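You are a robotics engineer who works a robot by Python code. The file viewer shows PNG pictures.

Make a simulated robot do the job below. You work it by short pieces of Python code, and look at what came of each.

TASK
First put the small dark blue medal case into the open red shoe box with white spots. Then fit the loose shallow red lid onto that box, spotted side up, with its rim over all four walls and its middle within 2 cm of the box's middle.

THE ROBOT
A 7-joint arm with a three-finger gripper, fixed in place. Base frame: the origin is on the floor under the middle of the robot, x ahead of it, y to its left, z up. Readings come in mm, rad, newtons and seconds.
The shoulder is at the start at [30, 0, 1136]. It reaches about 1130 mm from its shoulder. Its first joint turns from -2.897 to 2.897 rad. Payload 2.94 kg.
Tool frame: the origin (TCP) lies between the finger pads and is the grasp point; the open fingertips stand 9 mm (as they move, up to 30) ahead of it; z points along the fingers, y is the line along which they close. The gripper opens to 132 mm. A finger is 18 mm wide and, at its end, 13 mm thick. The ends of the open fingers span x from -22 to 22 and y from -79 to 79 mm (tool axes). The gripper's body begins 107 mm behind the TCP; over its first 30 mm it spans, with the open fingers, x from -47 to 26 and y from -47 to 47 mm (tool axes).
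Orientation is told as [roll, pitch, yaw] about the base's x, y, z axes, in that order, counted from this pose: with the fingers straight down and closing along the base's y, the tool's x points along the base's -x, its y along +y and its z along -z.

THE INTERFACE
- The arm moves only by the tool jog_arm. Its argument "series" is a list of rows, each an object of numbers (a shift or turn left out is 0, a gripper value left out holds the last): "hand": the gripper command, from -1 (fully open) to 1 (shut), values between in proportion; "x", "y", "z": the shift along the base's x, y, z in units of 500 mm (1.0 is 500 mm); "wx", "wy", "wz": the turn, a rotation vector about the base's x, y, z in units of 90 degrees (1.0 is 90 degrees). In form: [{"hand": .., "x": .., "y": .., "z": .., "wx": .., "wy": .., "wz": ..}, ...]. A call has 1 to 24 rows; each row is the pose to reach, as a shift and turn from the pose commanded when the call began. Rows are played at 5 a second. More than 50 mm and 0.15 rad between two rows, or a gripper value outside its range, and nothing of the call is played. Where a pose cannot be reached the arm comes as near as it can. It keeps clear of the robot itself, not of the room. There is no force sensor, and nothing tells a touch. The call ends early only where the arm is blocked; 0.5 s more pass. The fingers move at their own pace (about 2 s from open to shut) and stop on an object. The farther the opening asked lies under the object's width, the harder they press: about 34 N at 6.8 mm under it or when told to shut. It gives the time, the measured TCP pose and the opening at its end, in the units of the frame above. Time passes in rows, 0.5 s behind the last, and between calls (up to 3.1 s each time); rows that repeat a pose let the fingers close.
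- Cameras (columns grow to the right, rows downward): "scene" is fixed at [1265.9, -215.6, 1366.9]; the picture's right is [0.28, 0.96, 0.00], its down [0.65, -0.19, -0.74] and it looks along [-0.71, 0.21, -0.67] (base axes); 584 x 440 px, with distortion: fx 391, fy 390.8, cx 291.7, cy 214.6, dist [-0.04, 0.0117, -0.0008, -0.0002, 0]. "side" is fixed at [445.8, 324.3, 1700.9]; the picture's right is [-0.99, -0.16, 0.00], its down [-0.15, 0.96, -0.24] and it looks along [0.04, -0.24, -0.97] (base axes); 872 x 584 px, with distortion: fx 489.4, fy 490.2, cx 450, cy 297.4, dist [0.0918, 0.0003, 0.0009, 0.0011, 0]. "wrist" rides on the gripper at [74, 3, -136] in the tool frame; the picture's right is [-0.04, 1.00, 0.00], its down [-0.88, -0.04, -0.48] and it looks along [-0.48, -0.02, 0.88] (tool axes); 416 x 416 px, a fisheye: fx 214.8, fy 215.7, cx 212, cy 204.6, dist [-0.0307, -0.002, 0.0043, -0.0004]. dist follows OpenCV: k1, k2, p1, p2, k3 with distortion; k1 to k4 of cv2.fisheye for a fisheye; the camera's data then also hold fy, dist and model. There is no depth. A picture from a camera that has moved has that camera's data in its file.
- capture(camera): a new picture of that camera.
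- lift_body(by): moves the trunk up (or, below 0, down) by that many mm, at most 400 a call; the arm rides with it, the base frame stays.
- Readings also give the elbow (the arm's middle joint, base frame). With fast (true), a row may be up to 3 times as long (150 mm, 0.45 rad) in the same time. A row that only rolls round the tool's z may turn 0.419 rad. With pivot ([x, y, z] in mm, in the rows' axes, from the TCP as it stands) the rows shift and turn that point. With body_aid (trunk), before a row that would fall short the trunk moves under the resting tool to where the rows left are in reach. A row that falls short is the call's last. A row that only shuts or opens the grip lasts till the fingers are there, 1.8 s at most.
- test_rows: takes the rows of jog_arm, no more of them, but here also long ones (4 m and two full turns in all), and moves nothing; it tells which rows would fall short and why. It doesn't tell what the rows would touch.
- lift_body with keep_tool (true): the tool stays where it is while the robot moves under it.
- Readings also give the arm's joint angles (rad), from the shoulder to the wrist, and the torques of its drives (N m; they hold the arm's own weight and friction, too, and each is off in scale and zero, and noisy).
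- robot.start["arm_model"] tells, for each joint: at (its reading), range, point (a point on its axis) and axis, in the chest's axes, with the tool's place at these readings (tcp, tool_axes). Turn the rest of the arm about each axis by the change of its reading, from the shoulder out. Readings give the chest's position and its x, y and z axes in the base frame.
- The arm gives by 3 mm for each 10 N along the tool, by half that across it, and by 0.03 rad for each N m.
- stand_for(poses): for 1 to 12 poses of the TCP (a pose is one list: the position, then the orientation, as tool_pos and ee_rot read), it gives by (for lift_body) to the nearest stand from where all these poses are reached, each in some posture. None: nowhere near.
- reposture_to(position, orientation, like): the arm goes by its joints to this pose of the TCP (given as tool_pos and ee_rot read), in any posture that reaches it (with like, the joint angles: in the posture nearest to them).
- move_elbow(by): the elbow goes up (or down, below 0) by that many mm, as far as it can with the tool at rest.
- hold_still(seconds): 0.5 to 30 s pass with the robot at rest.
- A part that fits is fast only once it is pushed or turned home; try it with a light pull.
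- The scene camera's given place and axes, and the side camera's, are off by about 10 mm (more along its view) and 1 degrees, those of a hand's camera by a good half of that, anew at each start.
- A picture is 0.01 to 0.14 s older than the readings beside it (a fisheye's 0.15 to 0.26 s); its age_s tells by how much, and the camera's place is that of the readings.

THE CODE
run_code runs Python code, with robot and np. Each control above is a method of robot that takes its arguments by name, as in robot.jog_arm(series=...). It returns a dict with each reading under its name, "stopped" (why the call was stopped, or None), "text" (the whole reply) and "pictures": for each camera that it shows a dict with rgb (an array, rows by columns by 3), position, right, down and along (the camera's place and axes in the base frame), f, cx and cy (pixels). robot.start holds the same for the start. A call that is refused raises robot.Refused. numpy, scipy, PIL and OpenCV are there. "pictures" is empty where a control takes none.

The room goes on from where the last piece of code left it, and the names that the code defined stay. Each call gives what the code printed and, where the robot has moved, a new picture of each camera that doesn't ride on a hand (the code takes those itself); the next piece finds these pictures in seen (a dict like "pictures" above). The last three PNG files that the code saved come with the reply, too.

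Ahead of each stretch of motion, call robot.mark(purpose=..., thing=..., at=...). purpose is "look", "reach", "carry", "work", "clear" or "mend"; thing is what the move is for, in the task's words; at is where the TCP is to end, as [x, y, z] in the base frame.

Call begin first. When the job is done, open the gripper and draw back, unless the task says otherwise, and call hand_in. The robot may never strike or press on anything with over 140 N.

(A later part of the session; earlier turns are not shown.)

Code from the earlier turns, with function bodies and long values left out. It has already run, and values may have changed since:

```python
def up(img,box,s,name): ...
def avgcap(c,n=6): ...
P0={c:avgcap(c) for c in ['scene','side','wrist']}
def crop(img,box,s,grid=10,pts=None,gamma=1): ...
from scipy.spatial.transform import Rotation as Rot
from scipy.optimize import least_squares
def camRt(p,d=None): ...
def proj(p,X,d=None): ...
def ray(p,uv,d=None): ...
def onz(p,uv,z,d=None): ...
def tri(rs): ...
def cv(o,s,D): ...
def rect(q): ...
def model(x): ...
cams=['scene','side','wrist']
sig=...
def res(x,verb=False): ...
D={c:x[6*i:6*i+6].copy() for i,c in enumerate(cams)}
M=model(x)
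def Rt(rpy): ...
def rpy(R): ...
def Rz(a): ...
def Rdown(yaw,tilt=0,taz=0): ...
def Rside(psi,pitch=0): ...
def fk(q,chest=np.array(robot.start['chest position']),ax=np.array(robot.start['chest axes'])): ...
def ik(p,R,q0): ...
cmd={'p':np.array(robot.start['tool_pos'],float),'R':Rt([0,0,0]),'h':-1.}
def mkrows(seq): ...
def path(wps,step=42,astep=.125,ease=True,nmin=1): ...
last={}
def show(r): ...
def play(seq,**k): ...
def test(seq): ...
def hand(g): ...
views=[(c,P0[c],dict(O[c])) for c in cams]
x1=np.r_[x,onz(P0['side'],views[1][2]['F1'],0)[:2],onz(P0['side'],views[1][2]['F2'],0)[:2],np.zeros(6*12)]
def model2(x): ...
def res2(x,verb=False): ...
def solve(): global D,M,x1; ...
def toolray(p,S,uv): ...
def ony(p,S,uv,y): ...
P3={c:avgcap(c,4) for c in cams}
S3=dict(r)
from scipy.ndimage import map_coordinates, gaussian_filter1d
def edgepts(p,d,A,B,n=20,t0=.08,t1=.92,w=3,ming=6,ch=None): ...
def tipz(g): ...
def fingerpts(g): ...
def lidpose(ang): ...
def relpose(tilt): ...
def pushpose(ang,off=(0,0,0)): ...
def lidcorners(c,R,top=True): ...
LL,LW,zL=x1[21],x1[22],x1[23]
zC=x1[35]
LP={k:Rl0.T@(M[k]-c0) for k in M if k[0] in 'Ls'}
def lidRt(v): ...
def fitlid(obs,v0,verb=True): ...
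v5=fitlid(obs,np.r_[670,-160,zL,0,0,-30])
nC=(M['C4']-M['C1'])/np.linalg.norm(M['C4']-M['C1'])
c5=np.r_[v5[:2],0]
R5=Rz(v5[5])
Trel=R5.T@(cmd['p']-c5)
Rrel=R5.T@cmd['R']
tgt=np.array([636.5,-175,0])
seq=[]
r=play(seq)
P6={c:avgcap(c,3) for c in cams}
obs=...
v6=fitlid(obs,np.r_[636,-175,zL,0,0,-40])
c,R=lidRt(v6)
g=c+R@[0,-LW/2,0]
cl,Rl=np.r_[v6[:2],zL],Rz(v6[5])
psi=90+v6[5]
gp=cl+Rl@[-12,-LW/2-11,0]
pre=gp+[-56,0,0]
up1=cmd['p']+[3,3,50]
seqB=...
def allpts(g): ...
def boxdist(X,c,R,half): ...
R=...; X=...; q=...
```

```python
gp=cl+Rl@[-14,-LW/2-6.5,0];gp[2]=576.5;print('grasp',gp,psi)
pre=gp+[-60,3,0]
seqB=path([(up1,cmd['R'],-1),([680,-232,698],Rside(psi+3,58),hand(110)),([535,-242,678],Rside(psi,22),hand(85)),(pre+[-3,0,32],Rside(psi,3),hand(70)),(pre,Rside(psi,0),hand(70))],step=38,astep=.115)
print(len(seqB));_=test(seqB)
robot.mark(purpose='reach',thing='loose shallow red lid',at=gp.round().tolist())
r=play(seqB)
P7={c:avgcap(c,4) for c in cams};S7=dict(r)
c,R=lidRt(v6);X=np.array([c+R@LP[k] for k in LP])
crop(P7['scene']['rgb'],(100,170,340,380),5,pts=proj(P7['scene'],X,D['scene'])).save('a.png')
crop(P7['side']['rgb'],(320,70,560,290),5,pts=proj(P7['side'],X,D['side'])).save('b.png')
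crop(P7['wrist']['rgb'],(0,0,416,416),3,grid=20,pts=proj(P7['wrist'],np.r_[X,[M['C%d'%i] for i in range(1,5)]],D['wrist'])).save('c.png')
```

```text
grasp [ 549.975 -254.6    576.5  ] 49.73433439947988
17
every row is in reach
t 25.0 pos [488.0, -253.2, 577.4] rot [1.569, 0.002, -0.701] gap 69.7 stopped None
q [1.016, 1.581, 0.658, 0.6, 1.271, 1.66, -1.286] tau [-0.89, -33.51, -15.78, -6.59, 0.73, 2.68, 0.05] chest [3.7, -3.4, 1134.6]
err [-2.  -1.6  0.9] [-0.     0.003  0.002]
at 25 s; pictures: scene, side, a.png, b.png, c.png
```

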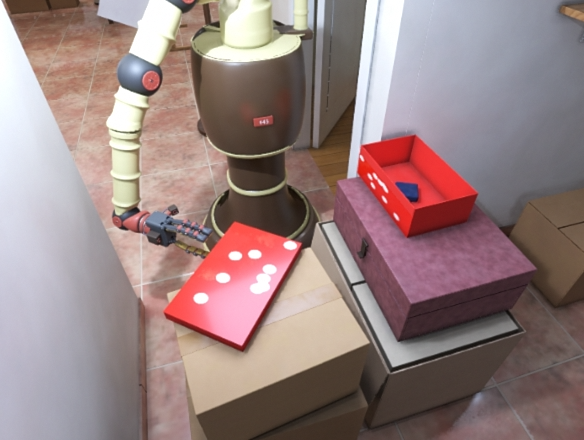

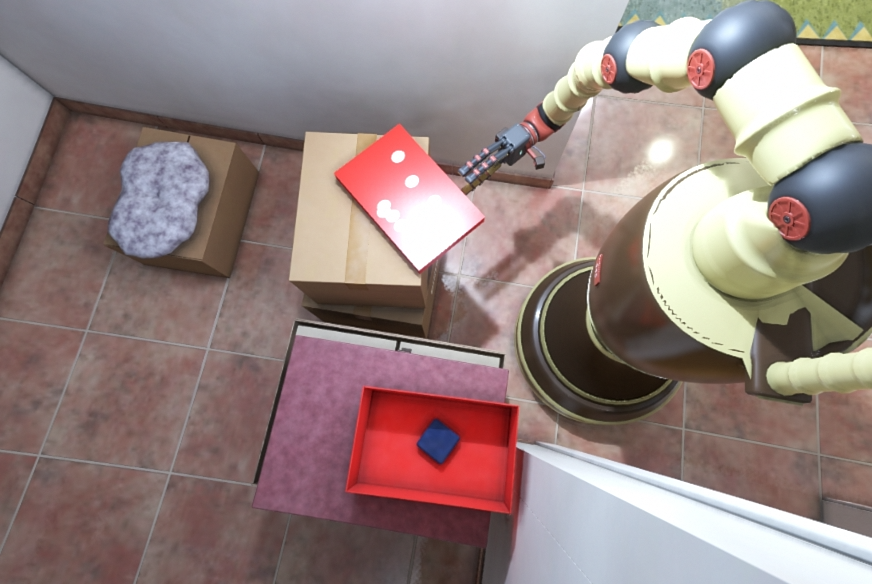

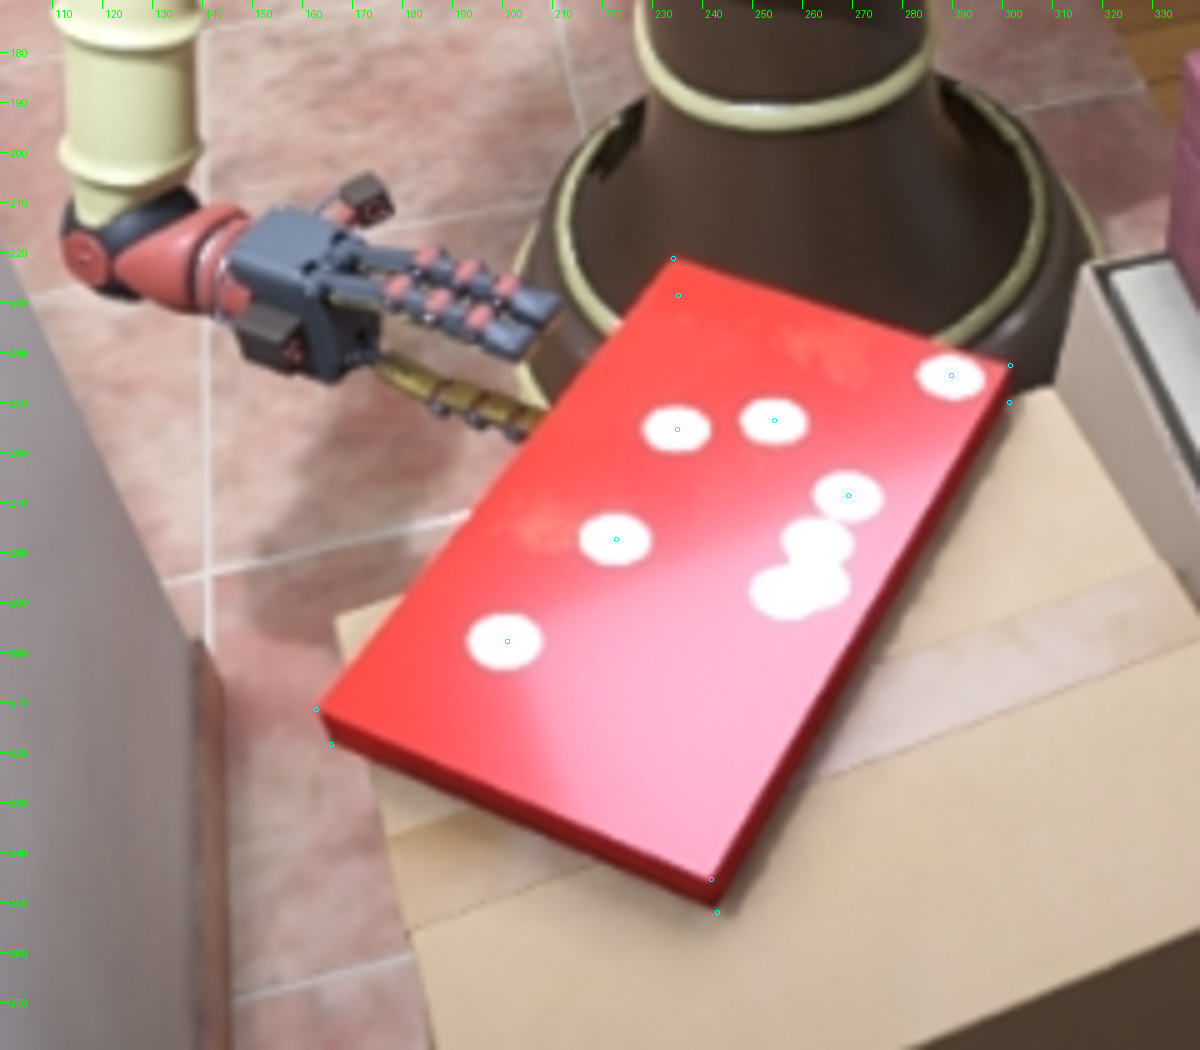

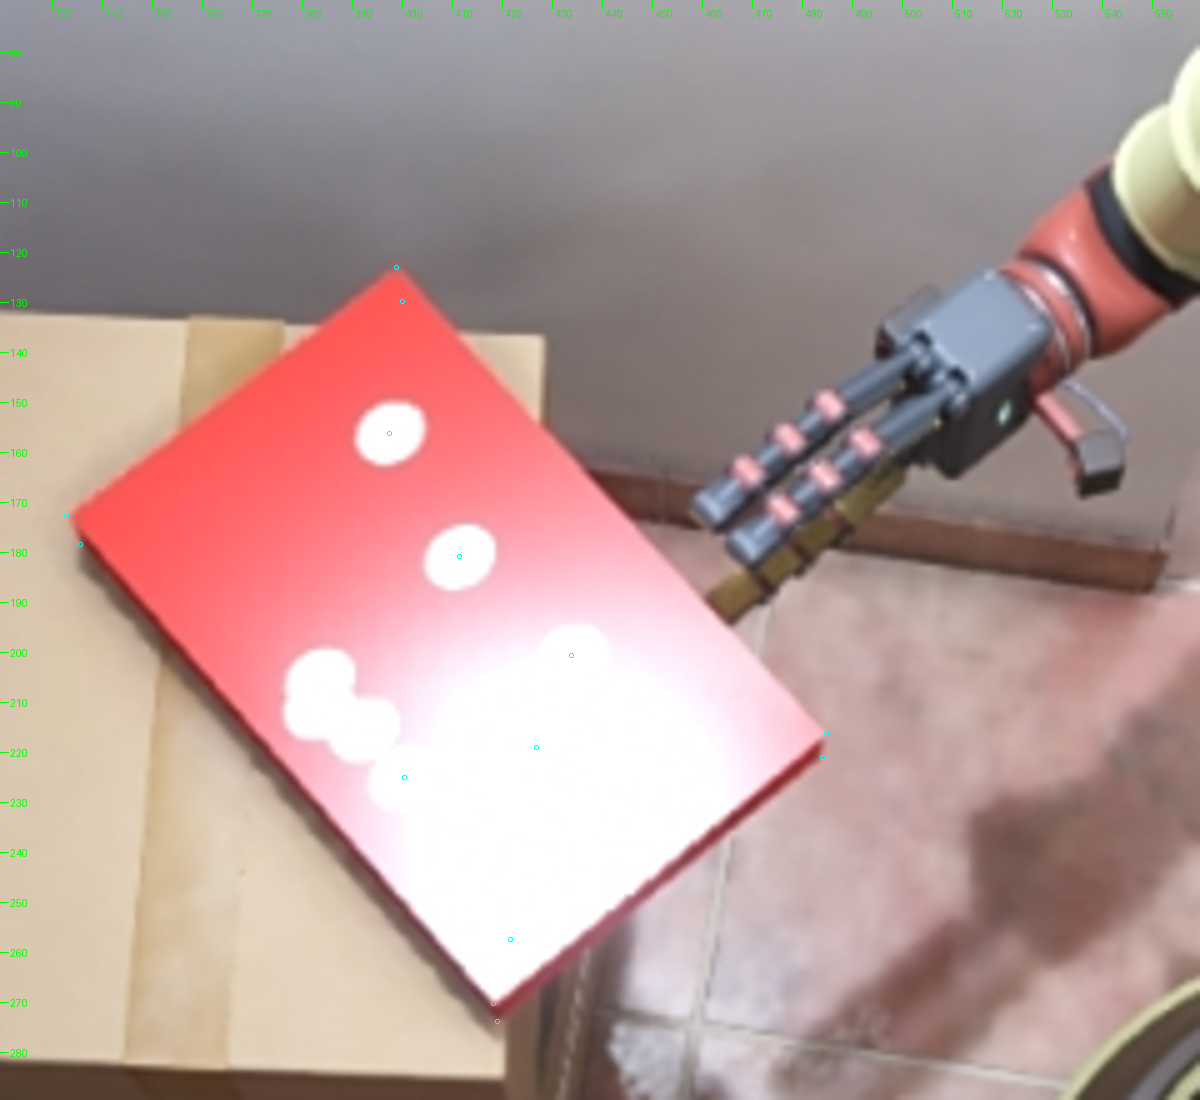

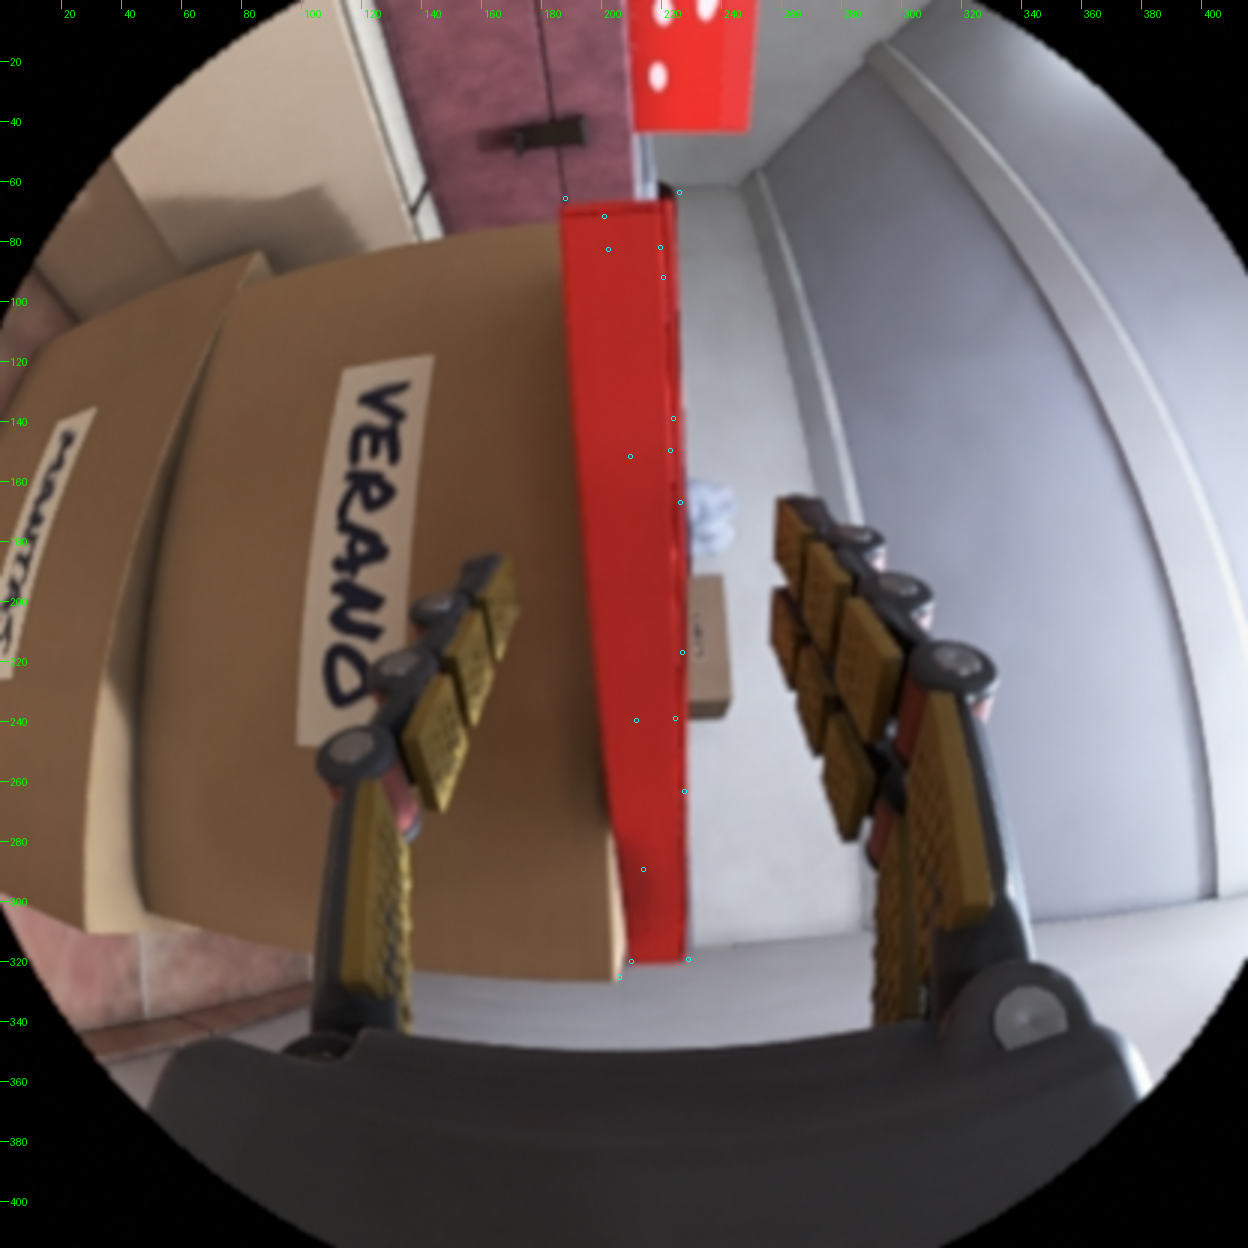

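```python
# general fit: cameras, box, carton, purple case, lid size and two lid poses
def unpack(y):
    d={c:y[6*i:6*i+6] for i,c in enumerate(cams)}
    M={}
    for nm,q in zip('BCT',y[18:36].reshape(3,6)):
        for i,p in enumerate(rect(q)): M[nm+str(i+1)]=p
    for i in range(1,5): M['B%db'%i]=np.r_[M['B%d'%i][:2],y[35]]
    L,W,H=y[36:39];lp={}
    for i,(a,b) in enumerate([(-1,-1),(-1,1),(1,1),(1,-1)]):
        lp['L%d'%(i+1)]=np.array([a*L/2,b*W/2,0]);lp['L%db'%(i+1)]=np.array([a*L/2,b*W/2,-H])
    for i in range(6): lp['s%d'%(i+1)]=np.r_[y[39+2*i:41+2*i],0]
    Ms=[]
    for e in range(2):
        cx,cy,yaw=y[51+3*e:54+3*e];R=Rz(yaw);m=dict(M)
        for k,v in lp.items(): m[k]=np.array([cx,cy,y[29]+H])+R@v
        Ms.append(m)
    return d,Ms,lp
y0=np.r_[x1[:18],x1[24:42],LL,LW,30,np.concatenate([LP['s%d'%i][:2] for i in range(1,7)]),x1[18:20],np.degrees(x1[20]),v6[:2],v6[5],np.zeros(6*12)]
V=[dict(c=c,p=p,o={k:v for k,v in o.items() if k[0]!='F'},e=0,E=[]) for c,p,o in views]
V.append(dict(c='scene',p=P7['scene'],e=1,o=cv((100,170),5,dict(s1=(505,641),s2=(615,539),s3=(677,429),s4=(774,421),s5=(848,495),s6=(951,376))),E=[]))
V.append(dict(c='side',p=P7['side'],e=1,o=cv((320,70),5,dict(s1=(390,433),s2=(460,557))),E=[]))
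V.append(dict(c='wrist',p=P7['wrist'],e=1,o=cv((0,0),3,dict(C1=(617,981),B4=(748,131),B4b=(631,132))),E=[]))
EL={0:[('L1','L2'),('L1','L4'),('L2','L3'),('L3b','L4b'),('L3','L4'),('B1','B2'),('B2','B3'),('B3','B3b'),('B1b','B4b'),('B3b','B4b'),('B3','B4'),('B4','B4b'),('C1','C4')],
1:[('L3','L4'),('L2b','L3b'),('L1','L4',.05,.4),('B1','B2',.05,.3),('B2','B3'),('B3','B4'),('B4','B1'),('C2','C3')],
2:[('L1','L4',.4,.95),('L2','L3'),('L3','L4'),('L1','L2',.6,.95)],
3:[('L4','L3'),('L1b','L4b',.55,.95),('L1','L2',.1,.6),('L1','L4',.55,.95),('C1','C4',.4,.95)],
4:[('B1','B2'),('B2','B3',.03,.5),('B1','B4',.03,.55),('B3','B4',.1,.9),('L3','L4'),('L1','L4'),('L2','L3'),('L1','L2')],
5:[('L3','L4',.02,.5),('L2','L3',.55,.85)],
6:[('L1','L2'),('L1','L4'),('L3b','L4b'),('L2b','L3b'),('L3','L4'),('L2','L3')],
7:[('L1','L4',.3,.95),('L3','L4'),('L1b','L2b'),('B1','B2',.05,.3),('B2','B3'),('B3','B4'),('B4','B1')],
8:[('L1','L4',.1,.95),('L1b','L4b',.05,.7),('L1','L1b',.2,.8),('L4','L4b',.2,.8),('B4','B4b',.2,.8)]}
def vd(y,j):
    d=y[6*cams.index(V[j]['c']):][:6]
    return d+y[57+6*j:63+6*j] if V[j]['c']=='wrist' else d
def getedges(y,w=2):
    d,Ms,lp=unpack(y)
    for j,v in enumerate(V):
        v['E']=[]
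        for e in EL.get(j,[]):
            t0,t1=(e[2],e[3]) if len(e)>2 else(.08,.92);m=Ms[v['e']]
            pts=edgepts(v['p'],vd(y,j),m[e[0]],m[e[1]],n=14,t0=t0,t1=t1,w=w)
            if len(pts)>=4: v['E'].append((e[0],e[1],np.array([a[0] for a in pts]),np.array([a[1] for a in pts]),np.array([a[2] for a in pts])))
def res3(y,verb=False):
    d,Ms,lp=unpack(y);r=[]
    for j,v in enumerate(V):
        m=Ms[v['e']];dj=vd(y,j)
        if v['o']:
            e=proj(v['p'],np.array([m[n] for n in v['o']]),dj)-np.array(list(v['o'].values()))
            wt=np.array([.3 if n[0]=='s' and j!=5 else .7 for n in v['o']]);r.append((e/wt[:,None]).ravel())
        s=''
        for a,b,t,uv,nn in v['E']:
            e=((proj(v['p'],m[a]+t[:,None]*(m[b]-m[a]),dj)-uv)*nn).sum(1);r.append(e/.6)
            s+=' %s%s %.2f(%.2f)'%(a,b,np.median(e),e.std())
        if verb: print(j,v['c'],s)
    for i,c in enumerate(cams): r.append(y[6*i:6*i+6]/sig[c])
    r.append((y[57:].reshape(-1,6)/np.r_[.5,.5,.5,.0015,.0015,.0015]).ravel())
    return np.concatenate(r)
y=y0.copy()
for it in range(2):
    getedges(y,2.5 if it==0 else 1.5);S=least_squares(res3,y,x_scale='jac',loss='soft_l1',max_nfev=15);y=S.x
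res3(y,True);sd=np.sqrt(np.diag(np.linalg.inv(S.jac.T@S.jac)))
print(y[:18].reshape(3,6));print(y[18:36].reshape(3,6));print(sd[18:24]);print('lid',y[36:39],y[51:57])
```

```text
0 scene  L1L2 0.09(0.21) L1L4 0.11(0.27) L2L3 -0.04(0.24) L3bL4b -0.16(0.06) L3L4 0.12(0.06) B1B2 -0.07(0.10) B2B3 0.00(0.11) B3B3b 0.10(0.07) B1bB4b -0.05(0.09) B3bB4b 0.09(0.71) B3B4 0.06(0.13) B4B4b -0.22(0.04) C1C4 0.16(0.46)
1 side  L3L4 -0.01(0.07) L2bL3b -0.22(0.12) L1L4 -0.03(0.14) B1B2 0.12(0.33) B2B3 -0.24(0.16) B3B4 0.07(0.13) B4B1 -0.22(0.17) C2C3 0.06(0.13)
2 wrist  L1L4 0.02(0.28) L2L3 -0.04(0.15) L3L4 0.22(0.27) L1L2 -0.19(0.12)
3 wrist  L4L3 -0.18(0.09) L1bL4b 0.27(0.05) L1L2 0.12(0.41) L1L4 -0.20(0.10) C1C4 -0.08(0.29)
4 wrist  B1B2 -0.02(0.20) B2B3 0.08(0.11) B1B4 -0.13(0.20) B3B4 -0.15(0.27) L3L4 0.35(0.15) L1L4 0.06(0.06) L2L3 0.16(0.08) L1L2 0.31(0.48)
5 wrist  L3L4 0.04(0.21) L2L3 -0.00(0.10)
6 scene  L1L2 0.14(0.43) L1L4 -0.09(0.17) L3bL4b -0.16(0.10) L2bL3b -0.07(0.11) L3L4 0.13(0.07) L2L3 0.15(0.11)
7 side  L1L4 0.00(0.35) L3L4 -0.24(0.14) L1bL2b -0.20(0.14) B1B2 -0.02(0.34) B2B3 -0.03(0.10) B3B4 0.16(0.52) B4B1 -0.26(0.11)
8 wrist  L1L4 0.29(0.41) L1bL4b -0.12(0.14) L1L1b 0.01(0.14) L4L4b -0.07(0.03) B4B4b 0.06(0.11)
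[[ 0.632 -3.173 -0.324  0.012  0.007 -0.001]
 [ 2.201 -3.051 -5.085  0.01   0.004  0.003]
 [-0.452 -3.611  5.674  0.003  0.007  0.   ]]
[[ 468.735  388.274    0.041  318.09   197.283  689.817]
 [ 749.869 -143.122    0.123  317.834  398.647  560.235]
 [ 580.41   385.462    0.002  495.164  366.165  579.792]]
[1.709 0.886 0.002 0.638 0.454 1.193]
lid [330.381 210.273  29.844] [ 750.398  -83.03     0.036  633.727 -179.652  -40.016]
at 25 s; pictures: none, as the robot has not moved
```

```python
D,Ms,LP=unpack(y);M=Ms[1];LL,LW,LH=y[36:39];zC=y[29];zL=zC+LH
cl,Rl=np.r_[y[54:56],zL],Rz(y[56]);psi=90+y[56]
gp=cl+Rl@[-12,-LW/2-5.5,0];gp[2]=575.4;Rg=Rside(psi,0);print(gp,psi)
robot.mark(purpose='reach',thing='loose shallow red lid',at=gp.round().tolist())
seq=path([(gp,Rg,hand(56))],step=22)+[(gp,Rg,hand(18))]
r=play(seq)
P8={c:avgcap(c,4) for c in cams};S8=dict(r)
X=np.array([M[k] for k in M if k[0] in 'Ls'])
crop(P8['scene']['rgb'],(120,190,340,380),5,pts=proj(P8['scene'],X,D['scene'])).save('a.png')
crop(P8['side']['rgb'],(320,90,540,290),5,pts=proj(P8['side'],X,D['side'])).save('b.png')
crop(P8['wrist']['rgb'],(0,0,416,416),3,grid=20,pts=proj(P8['wrist'],X,D['wrist'])).save('c.png')
```

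```text
[ 553.398 -256.669  575.4  ] 49.98437632898857
t 27.3 pos [553.7, -257.0, 576.3] rot [1.574, 0.006, -0.696] gap 29.6 stopped None
q [0.922, 1.686, 0.536, 0.51, 1.365, 1.663, -1.169] tau [0.46, -33.3, -16.65, -7.76, 0.54, 2.43, 0.06] chest [5.0, -3.3, 1134.7]
err [ 0.3 -0.3  0.9] [0.006 0.003 0.002]
at 27 s; pictures: scene, side, a.png, b.png, c.png
```

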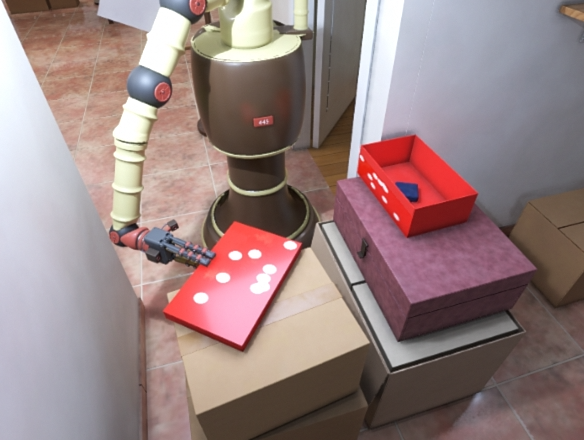

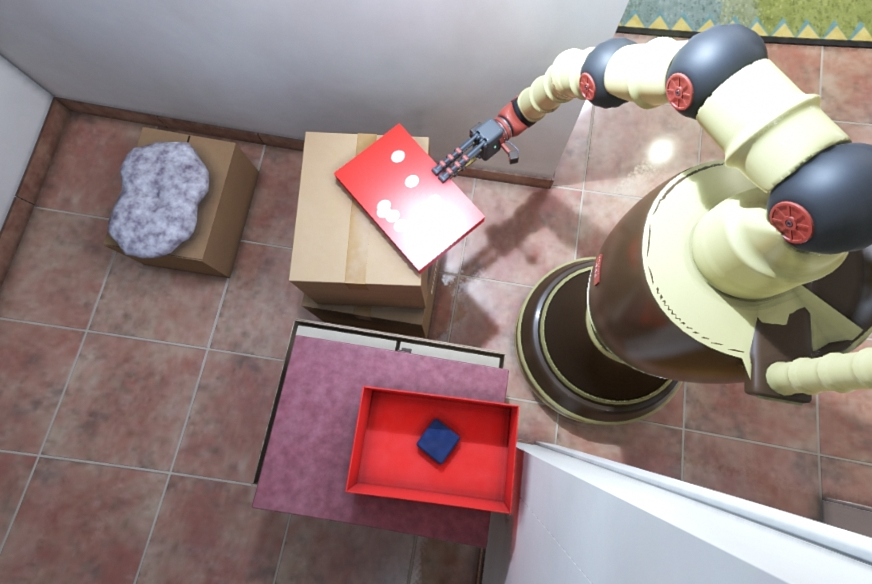

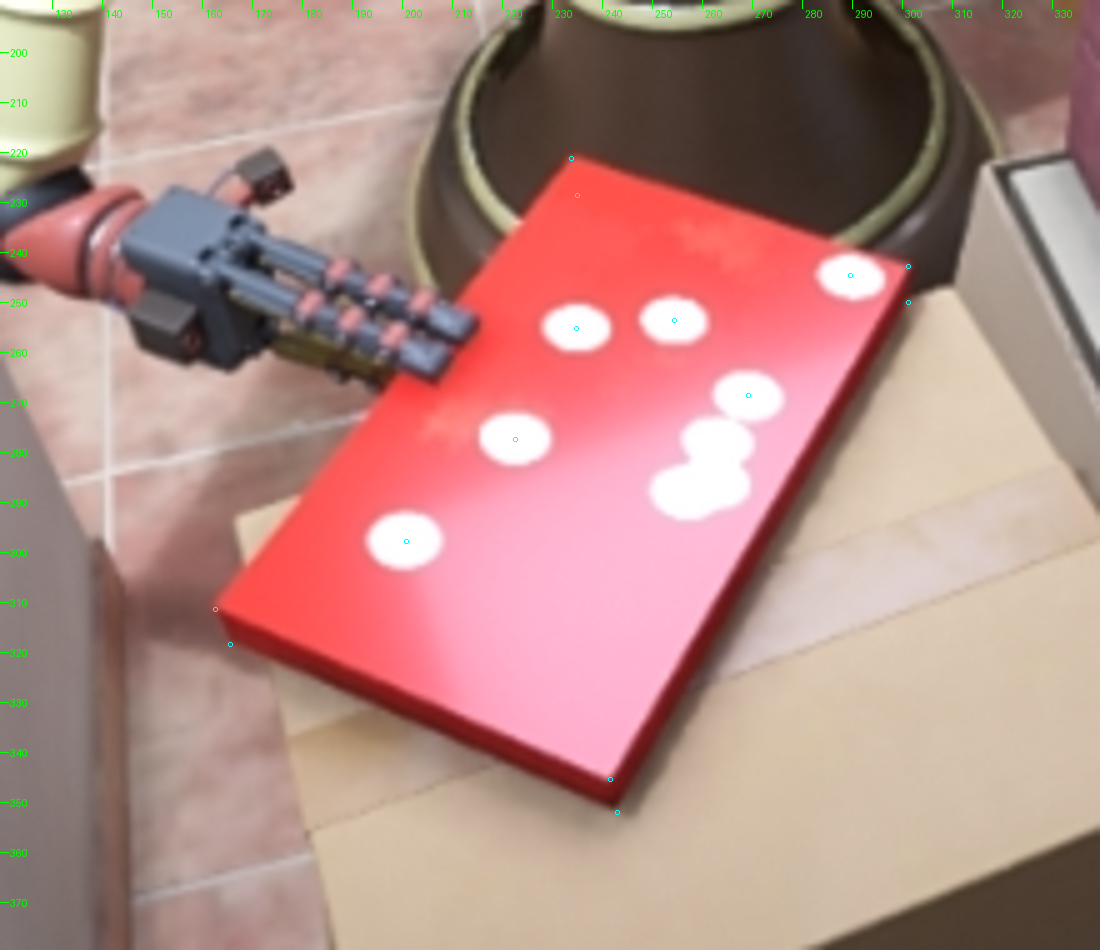

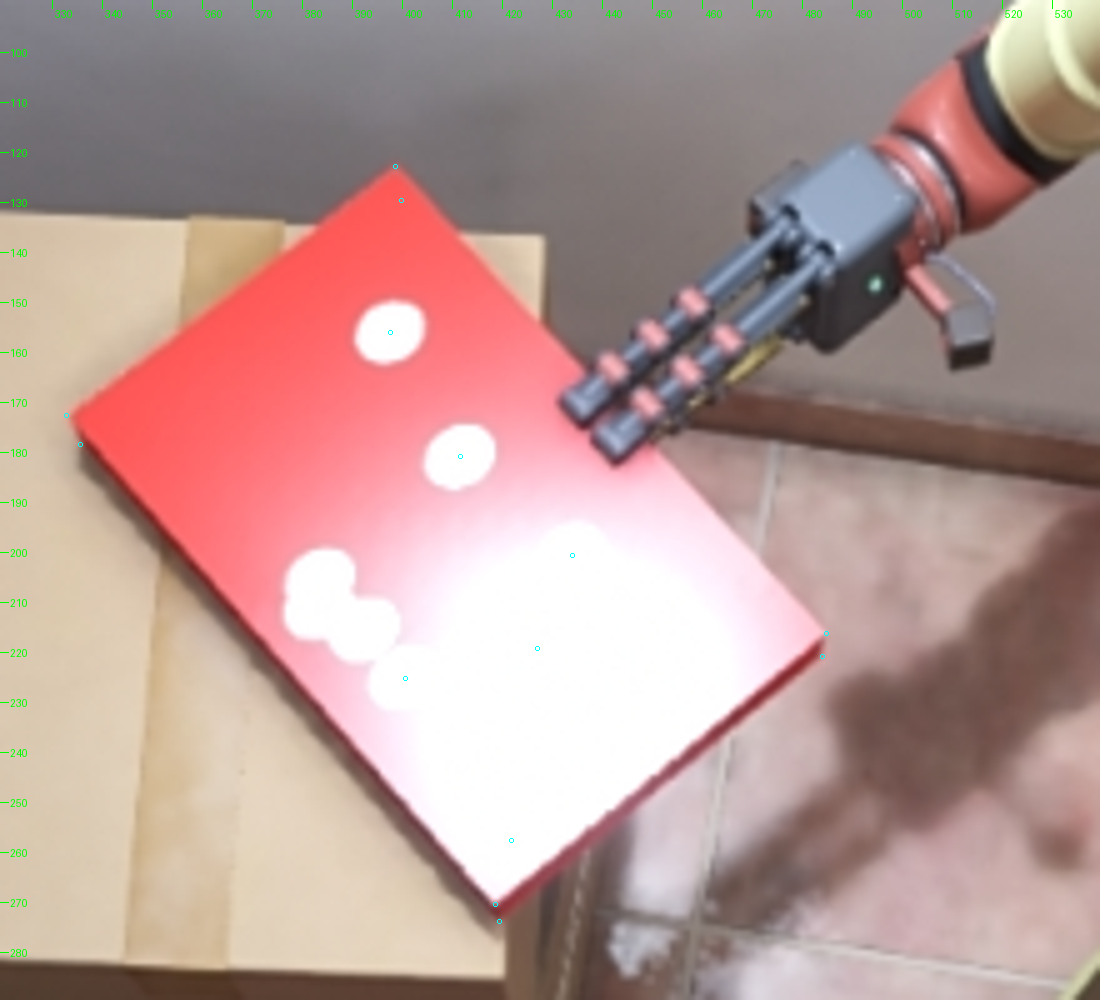

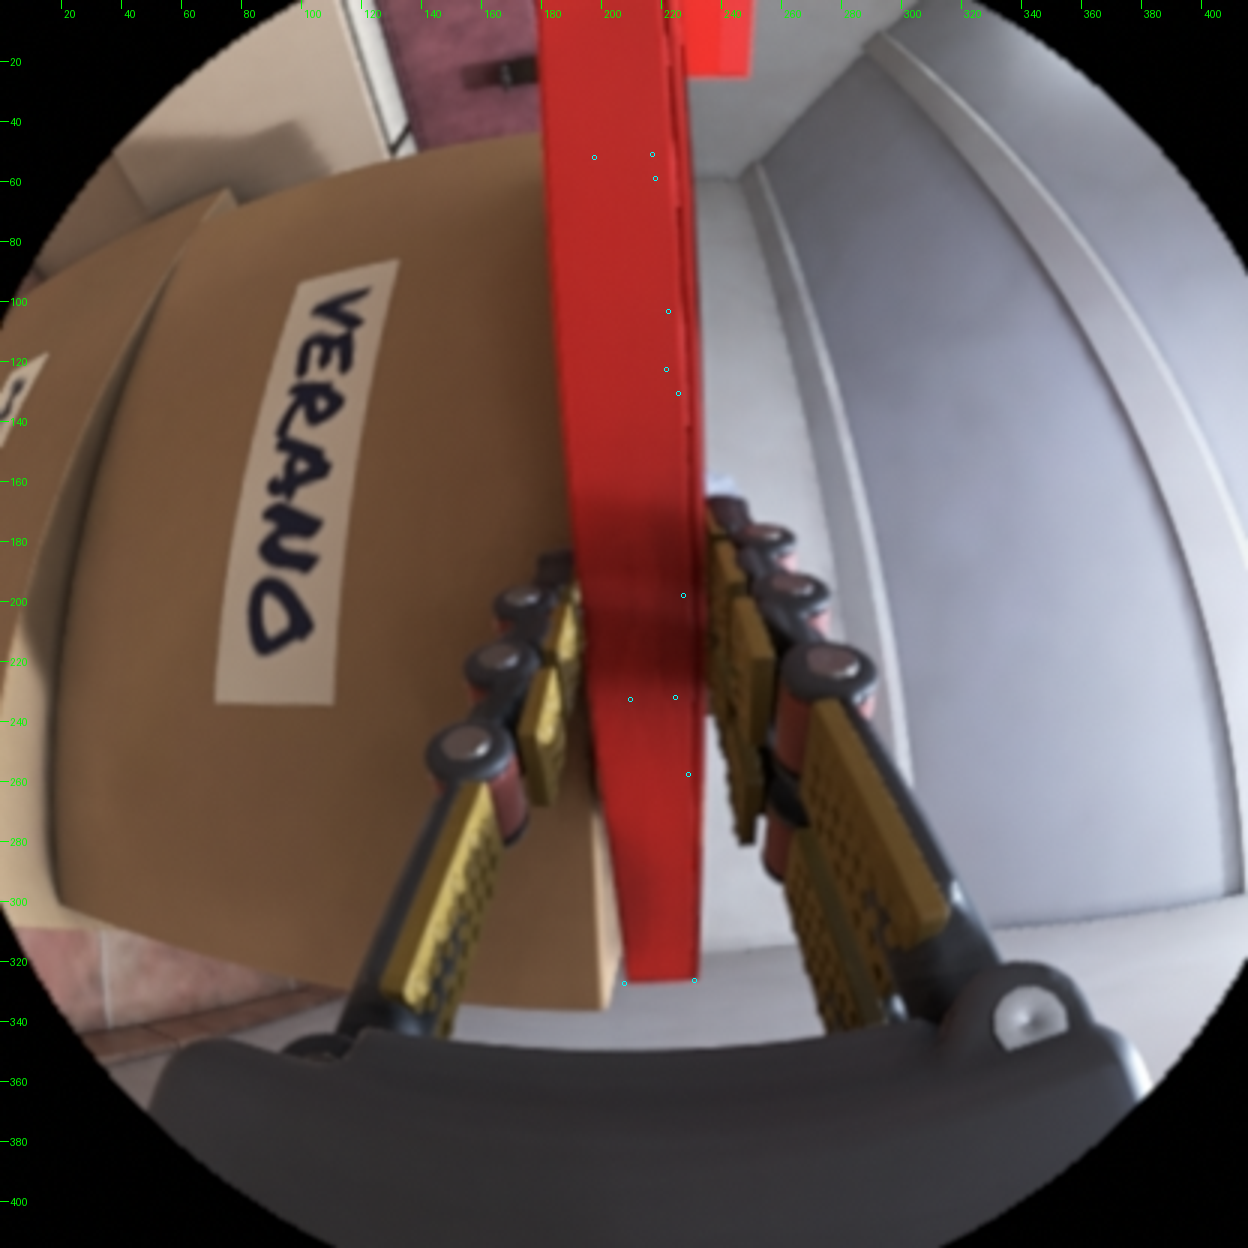

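```python
hL=hand(18)
robot.mark(purpose='carry',thing='loose shallow red lid',at=[462,275,722])
seq=path([(gp+[5,6,35],Rg,hL),(gp+[32,48,85],Rside(psi+4,0),hL)],step=24)
r=play(seq)
P9={c:avgcap(c,3) for c in cams};S9=dict(r)
T8,R8=np.array(S8['tool_pos']),Rt(S8['ee_rot'])
grel=(R8.T@(cl+[0,0,.7]-T8),R8.T@Rl)
def lidfromtool(S):
    T,R=np.array(S['tool_pos']),Rt(S['ee_rot']);return np.r_[T+R@grel[0],Rot.from_matrix(R@grel[1]).as_euler('xyz',degrees=True)]
def spots(p,d,v,rad=16):
    c,R=lidRt(v);img=p['rgb'].astype(float);out={}
    for k in['s1','s2','s3','s4','s6']:
        off=np.zeros(2)
        for it in range(3):
            an=np.linspace(0,2*np.pi,24,endpoint=False);rr=np.linspace(8,23 if k!='s6' else 19.5,40);pts=[]
            for a in an:
                l=off+rr[:,None]*[np.cos(a),np.sin(a)];uv=proj(p,c+(LP[k]+np.c_[l,np.zeros(40)])@R.T,d)
                g=map_coordinates(img[...,1],[uv[:,1],uv[:,0]],order=1);hi,lo=g[:4].mean(),g[-4:].mean()
                if hi-lo>25:
                    i=np.argmax(g<(hi+lo)/2);f=(g[i-1]-(hi+lo)/2)/(g[i-1]-g[i]+1e-9);pts.append(l[i-1]+f*(l[i]-l[i-1]))
            if len(pts)<14: break
            pts=np.array(pts);s=np.linalg.lstsq(np.c_[2*pts,np.ones(len(pts))],(pts**2).sum(1),rcond=None)[0];off=s[:2]
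        else:
            if len(pts)>=20 and np.linalg.norm(pts-off,axis=1).std()<.9: out[k]=proj(p,c+R@(LP[k]+np.r_[off,0]),d)[0]
    return out
def overlay(P,v,boxes,s=5,extra=None):
    c,R=lidRt(v);X=np.array([c+R@LP[k] for k in LP]+([] if extra is None else extra))
    for cam,b,fn in zip(cams,boxes,['a.png','b.png','c.png']):
        crop(P[cam]['rgb'],b,s if cam!='wrist' else 3,pts=proj(P[cam],X,D[cam]),grid=10 if cam!='wrist' else 20).save(fn)
v9=lidfromtool(S9);print(v9)
overlay(P9,v9,[(140,180,360,370),(290,90,510,300),(0,0,416,416)])
```

```text
t 28.9 pos [583.9, -208.7, 662.0] rot [1.57, 0.004, -0.627] gap 29.6 stopped None
q [0.822, 1.389, 0.696, 0.695, 1.388, 1.639, -1.216] tau [0.32, -35.57, -17.49, -6.23, 0.86, 2.85, -0.06] chest [5.3, -3.3, 1142.5]
err [-1.5 -0.   1.6] [0.002 0.004 0.002]
[ 658.413 -125.954  676.059   -0.229   -0.115  -36.061]
at 29 s; pictures: scene, side, a.png, b.png, c.png
```

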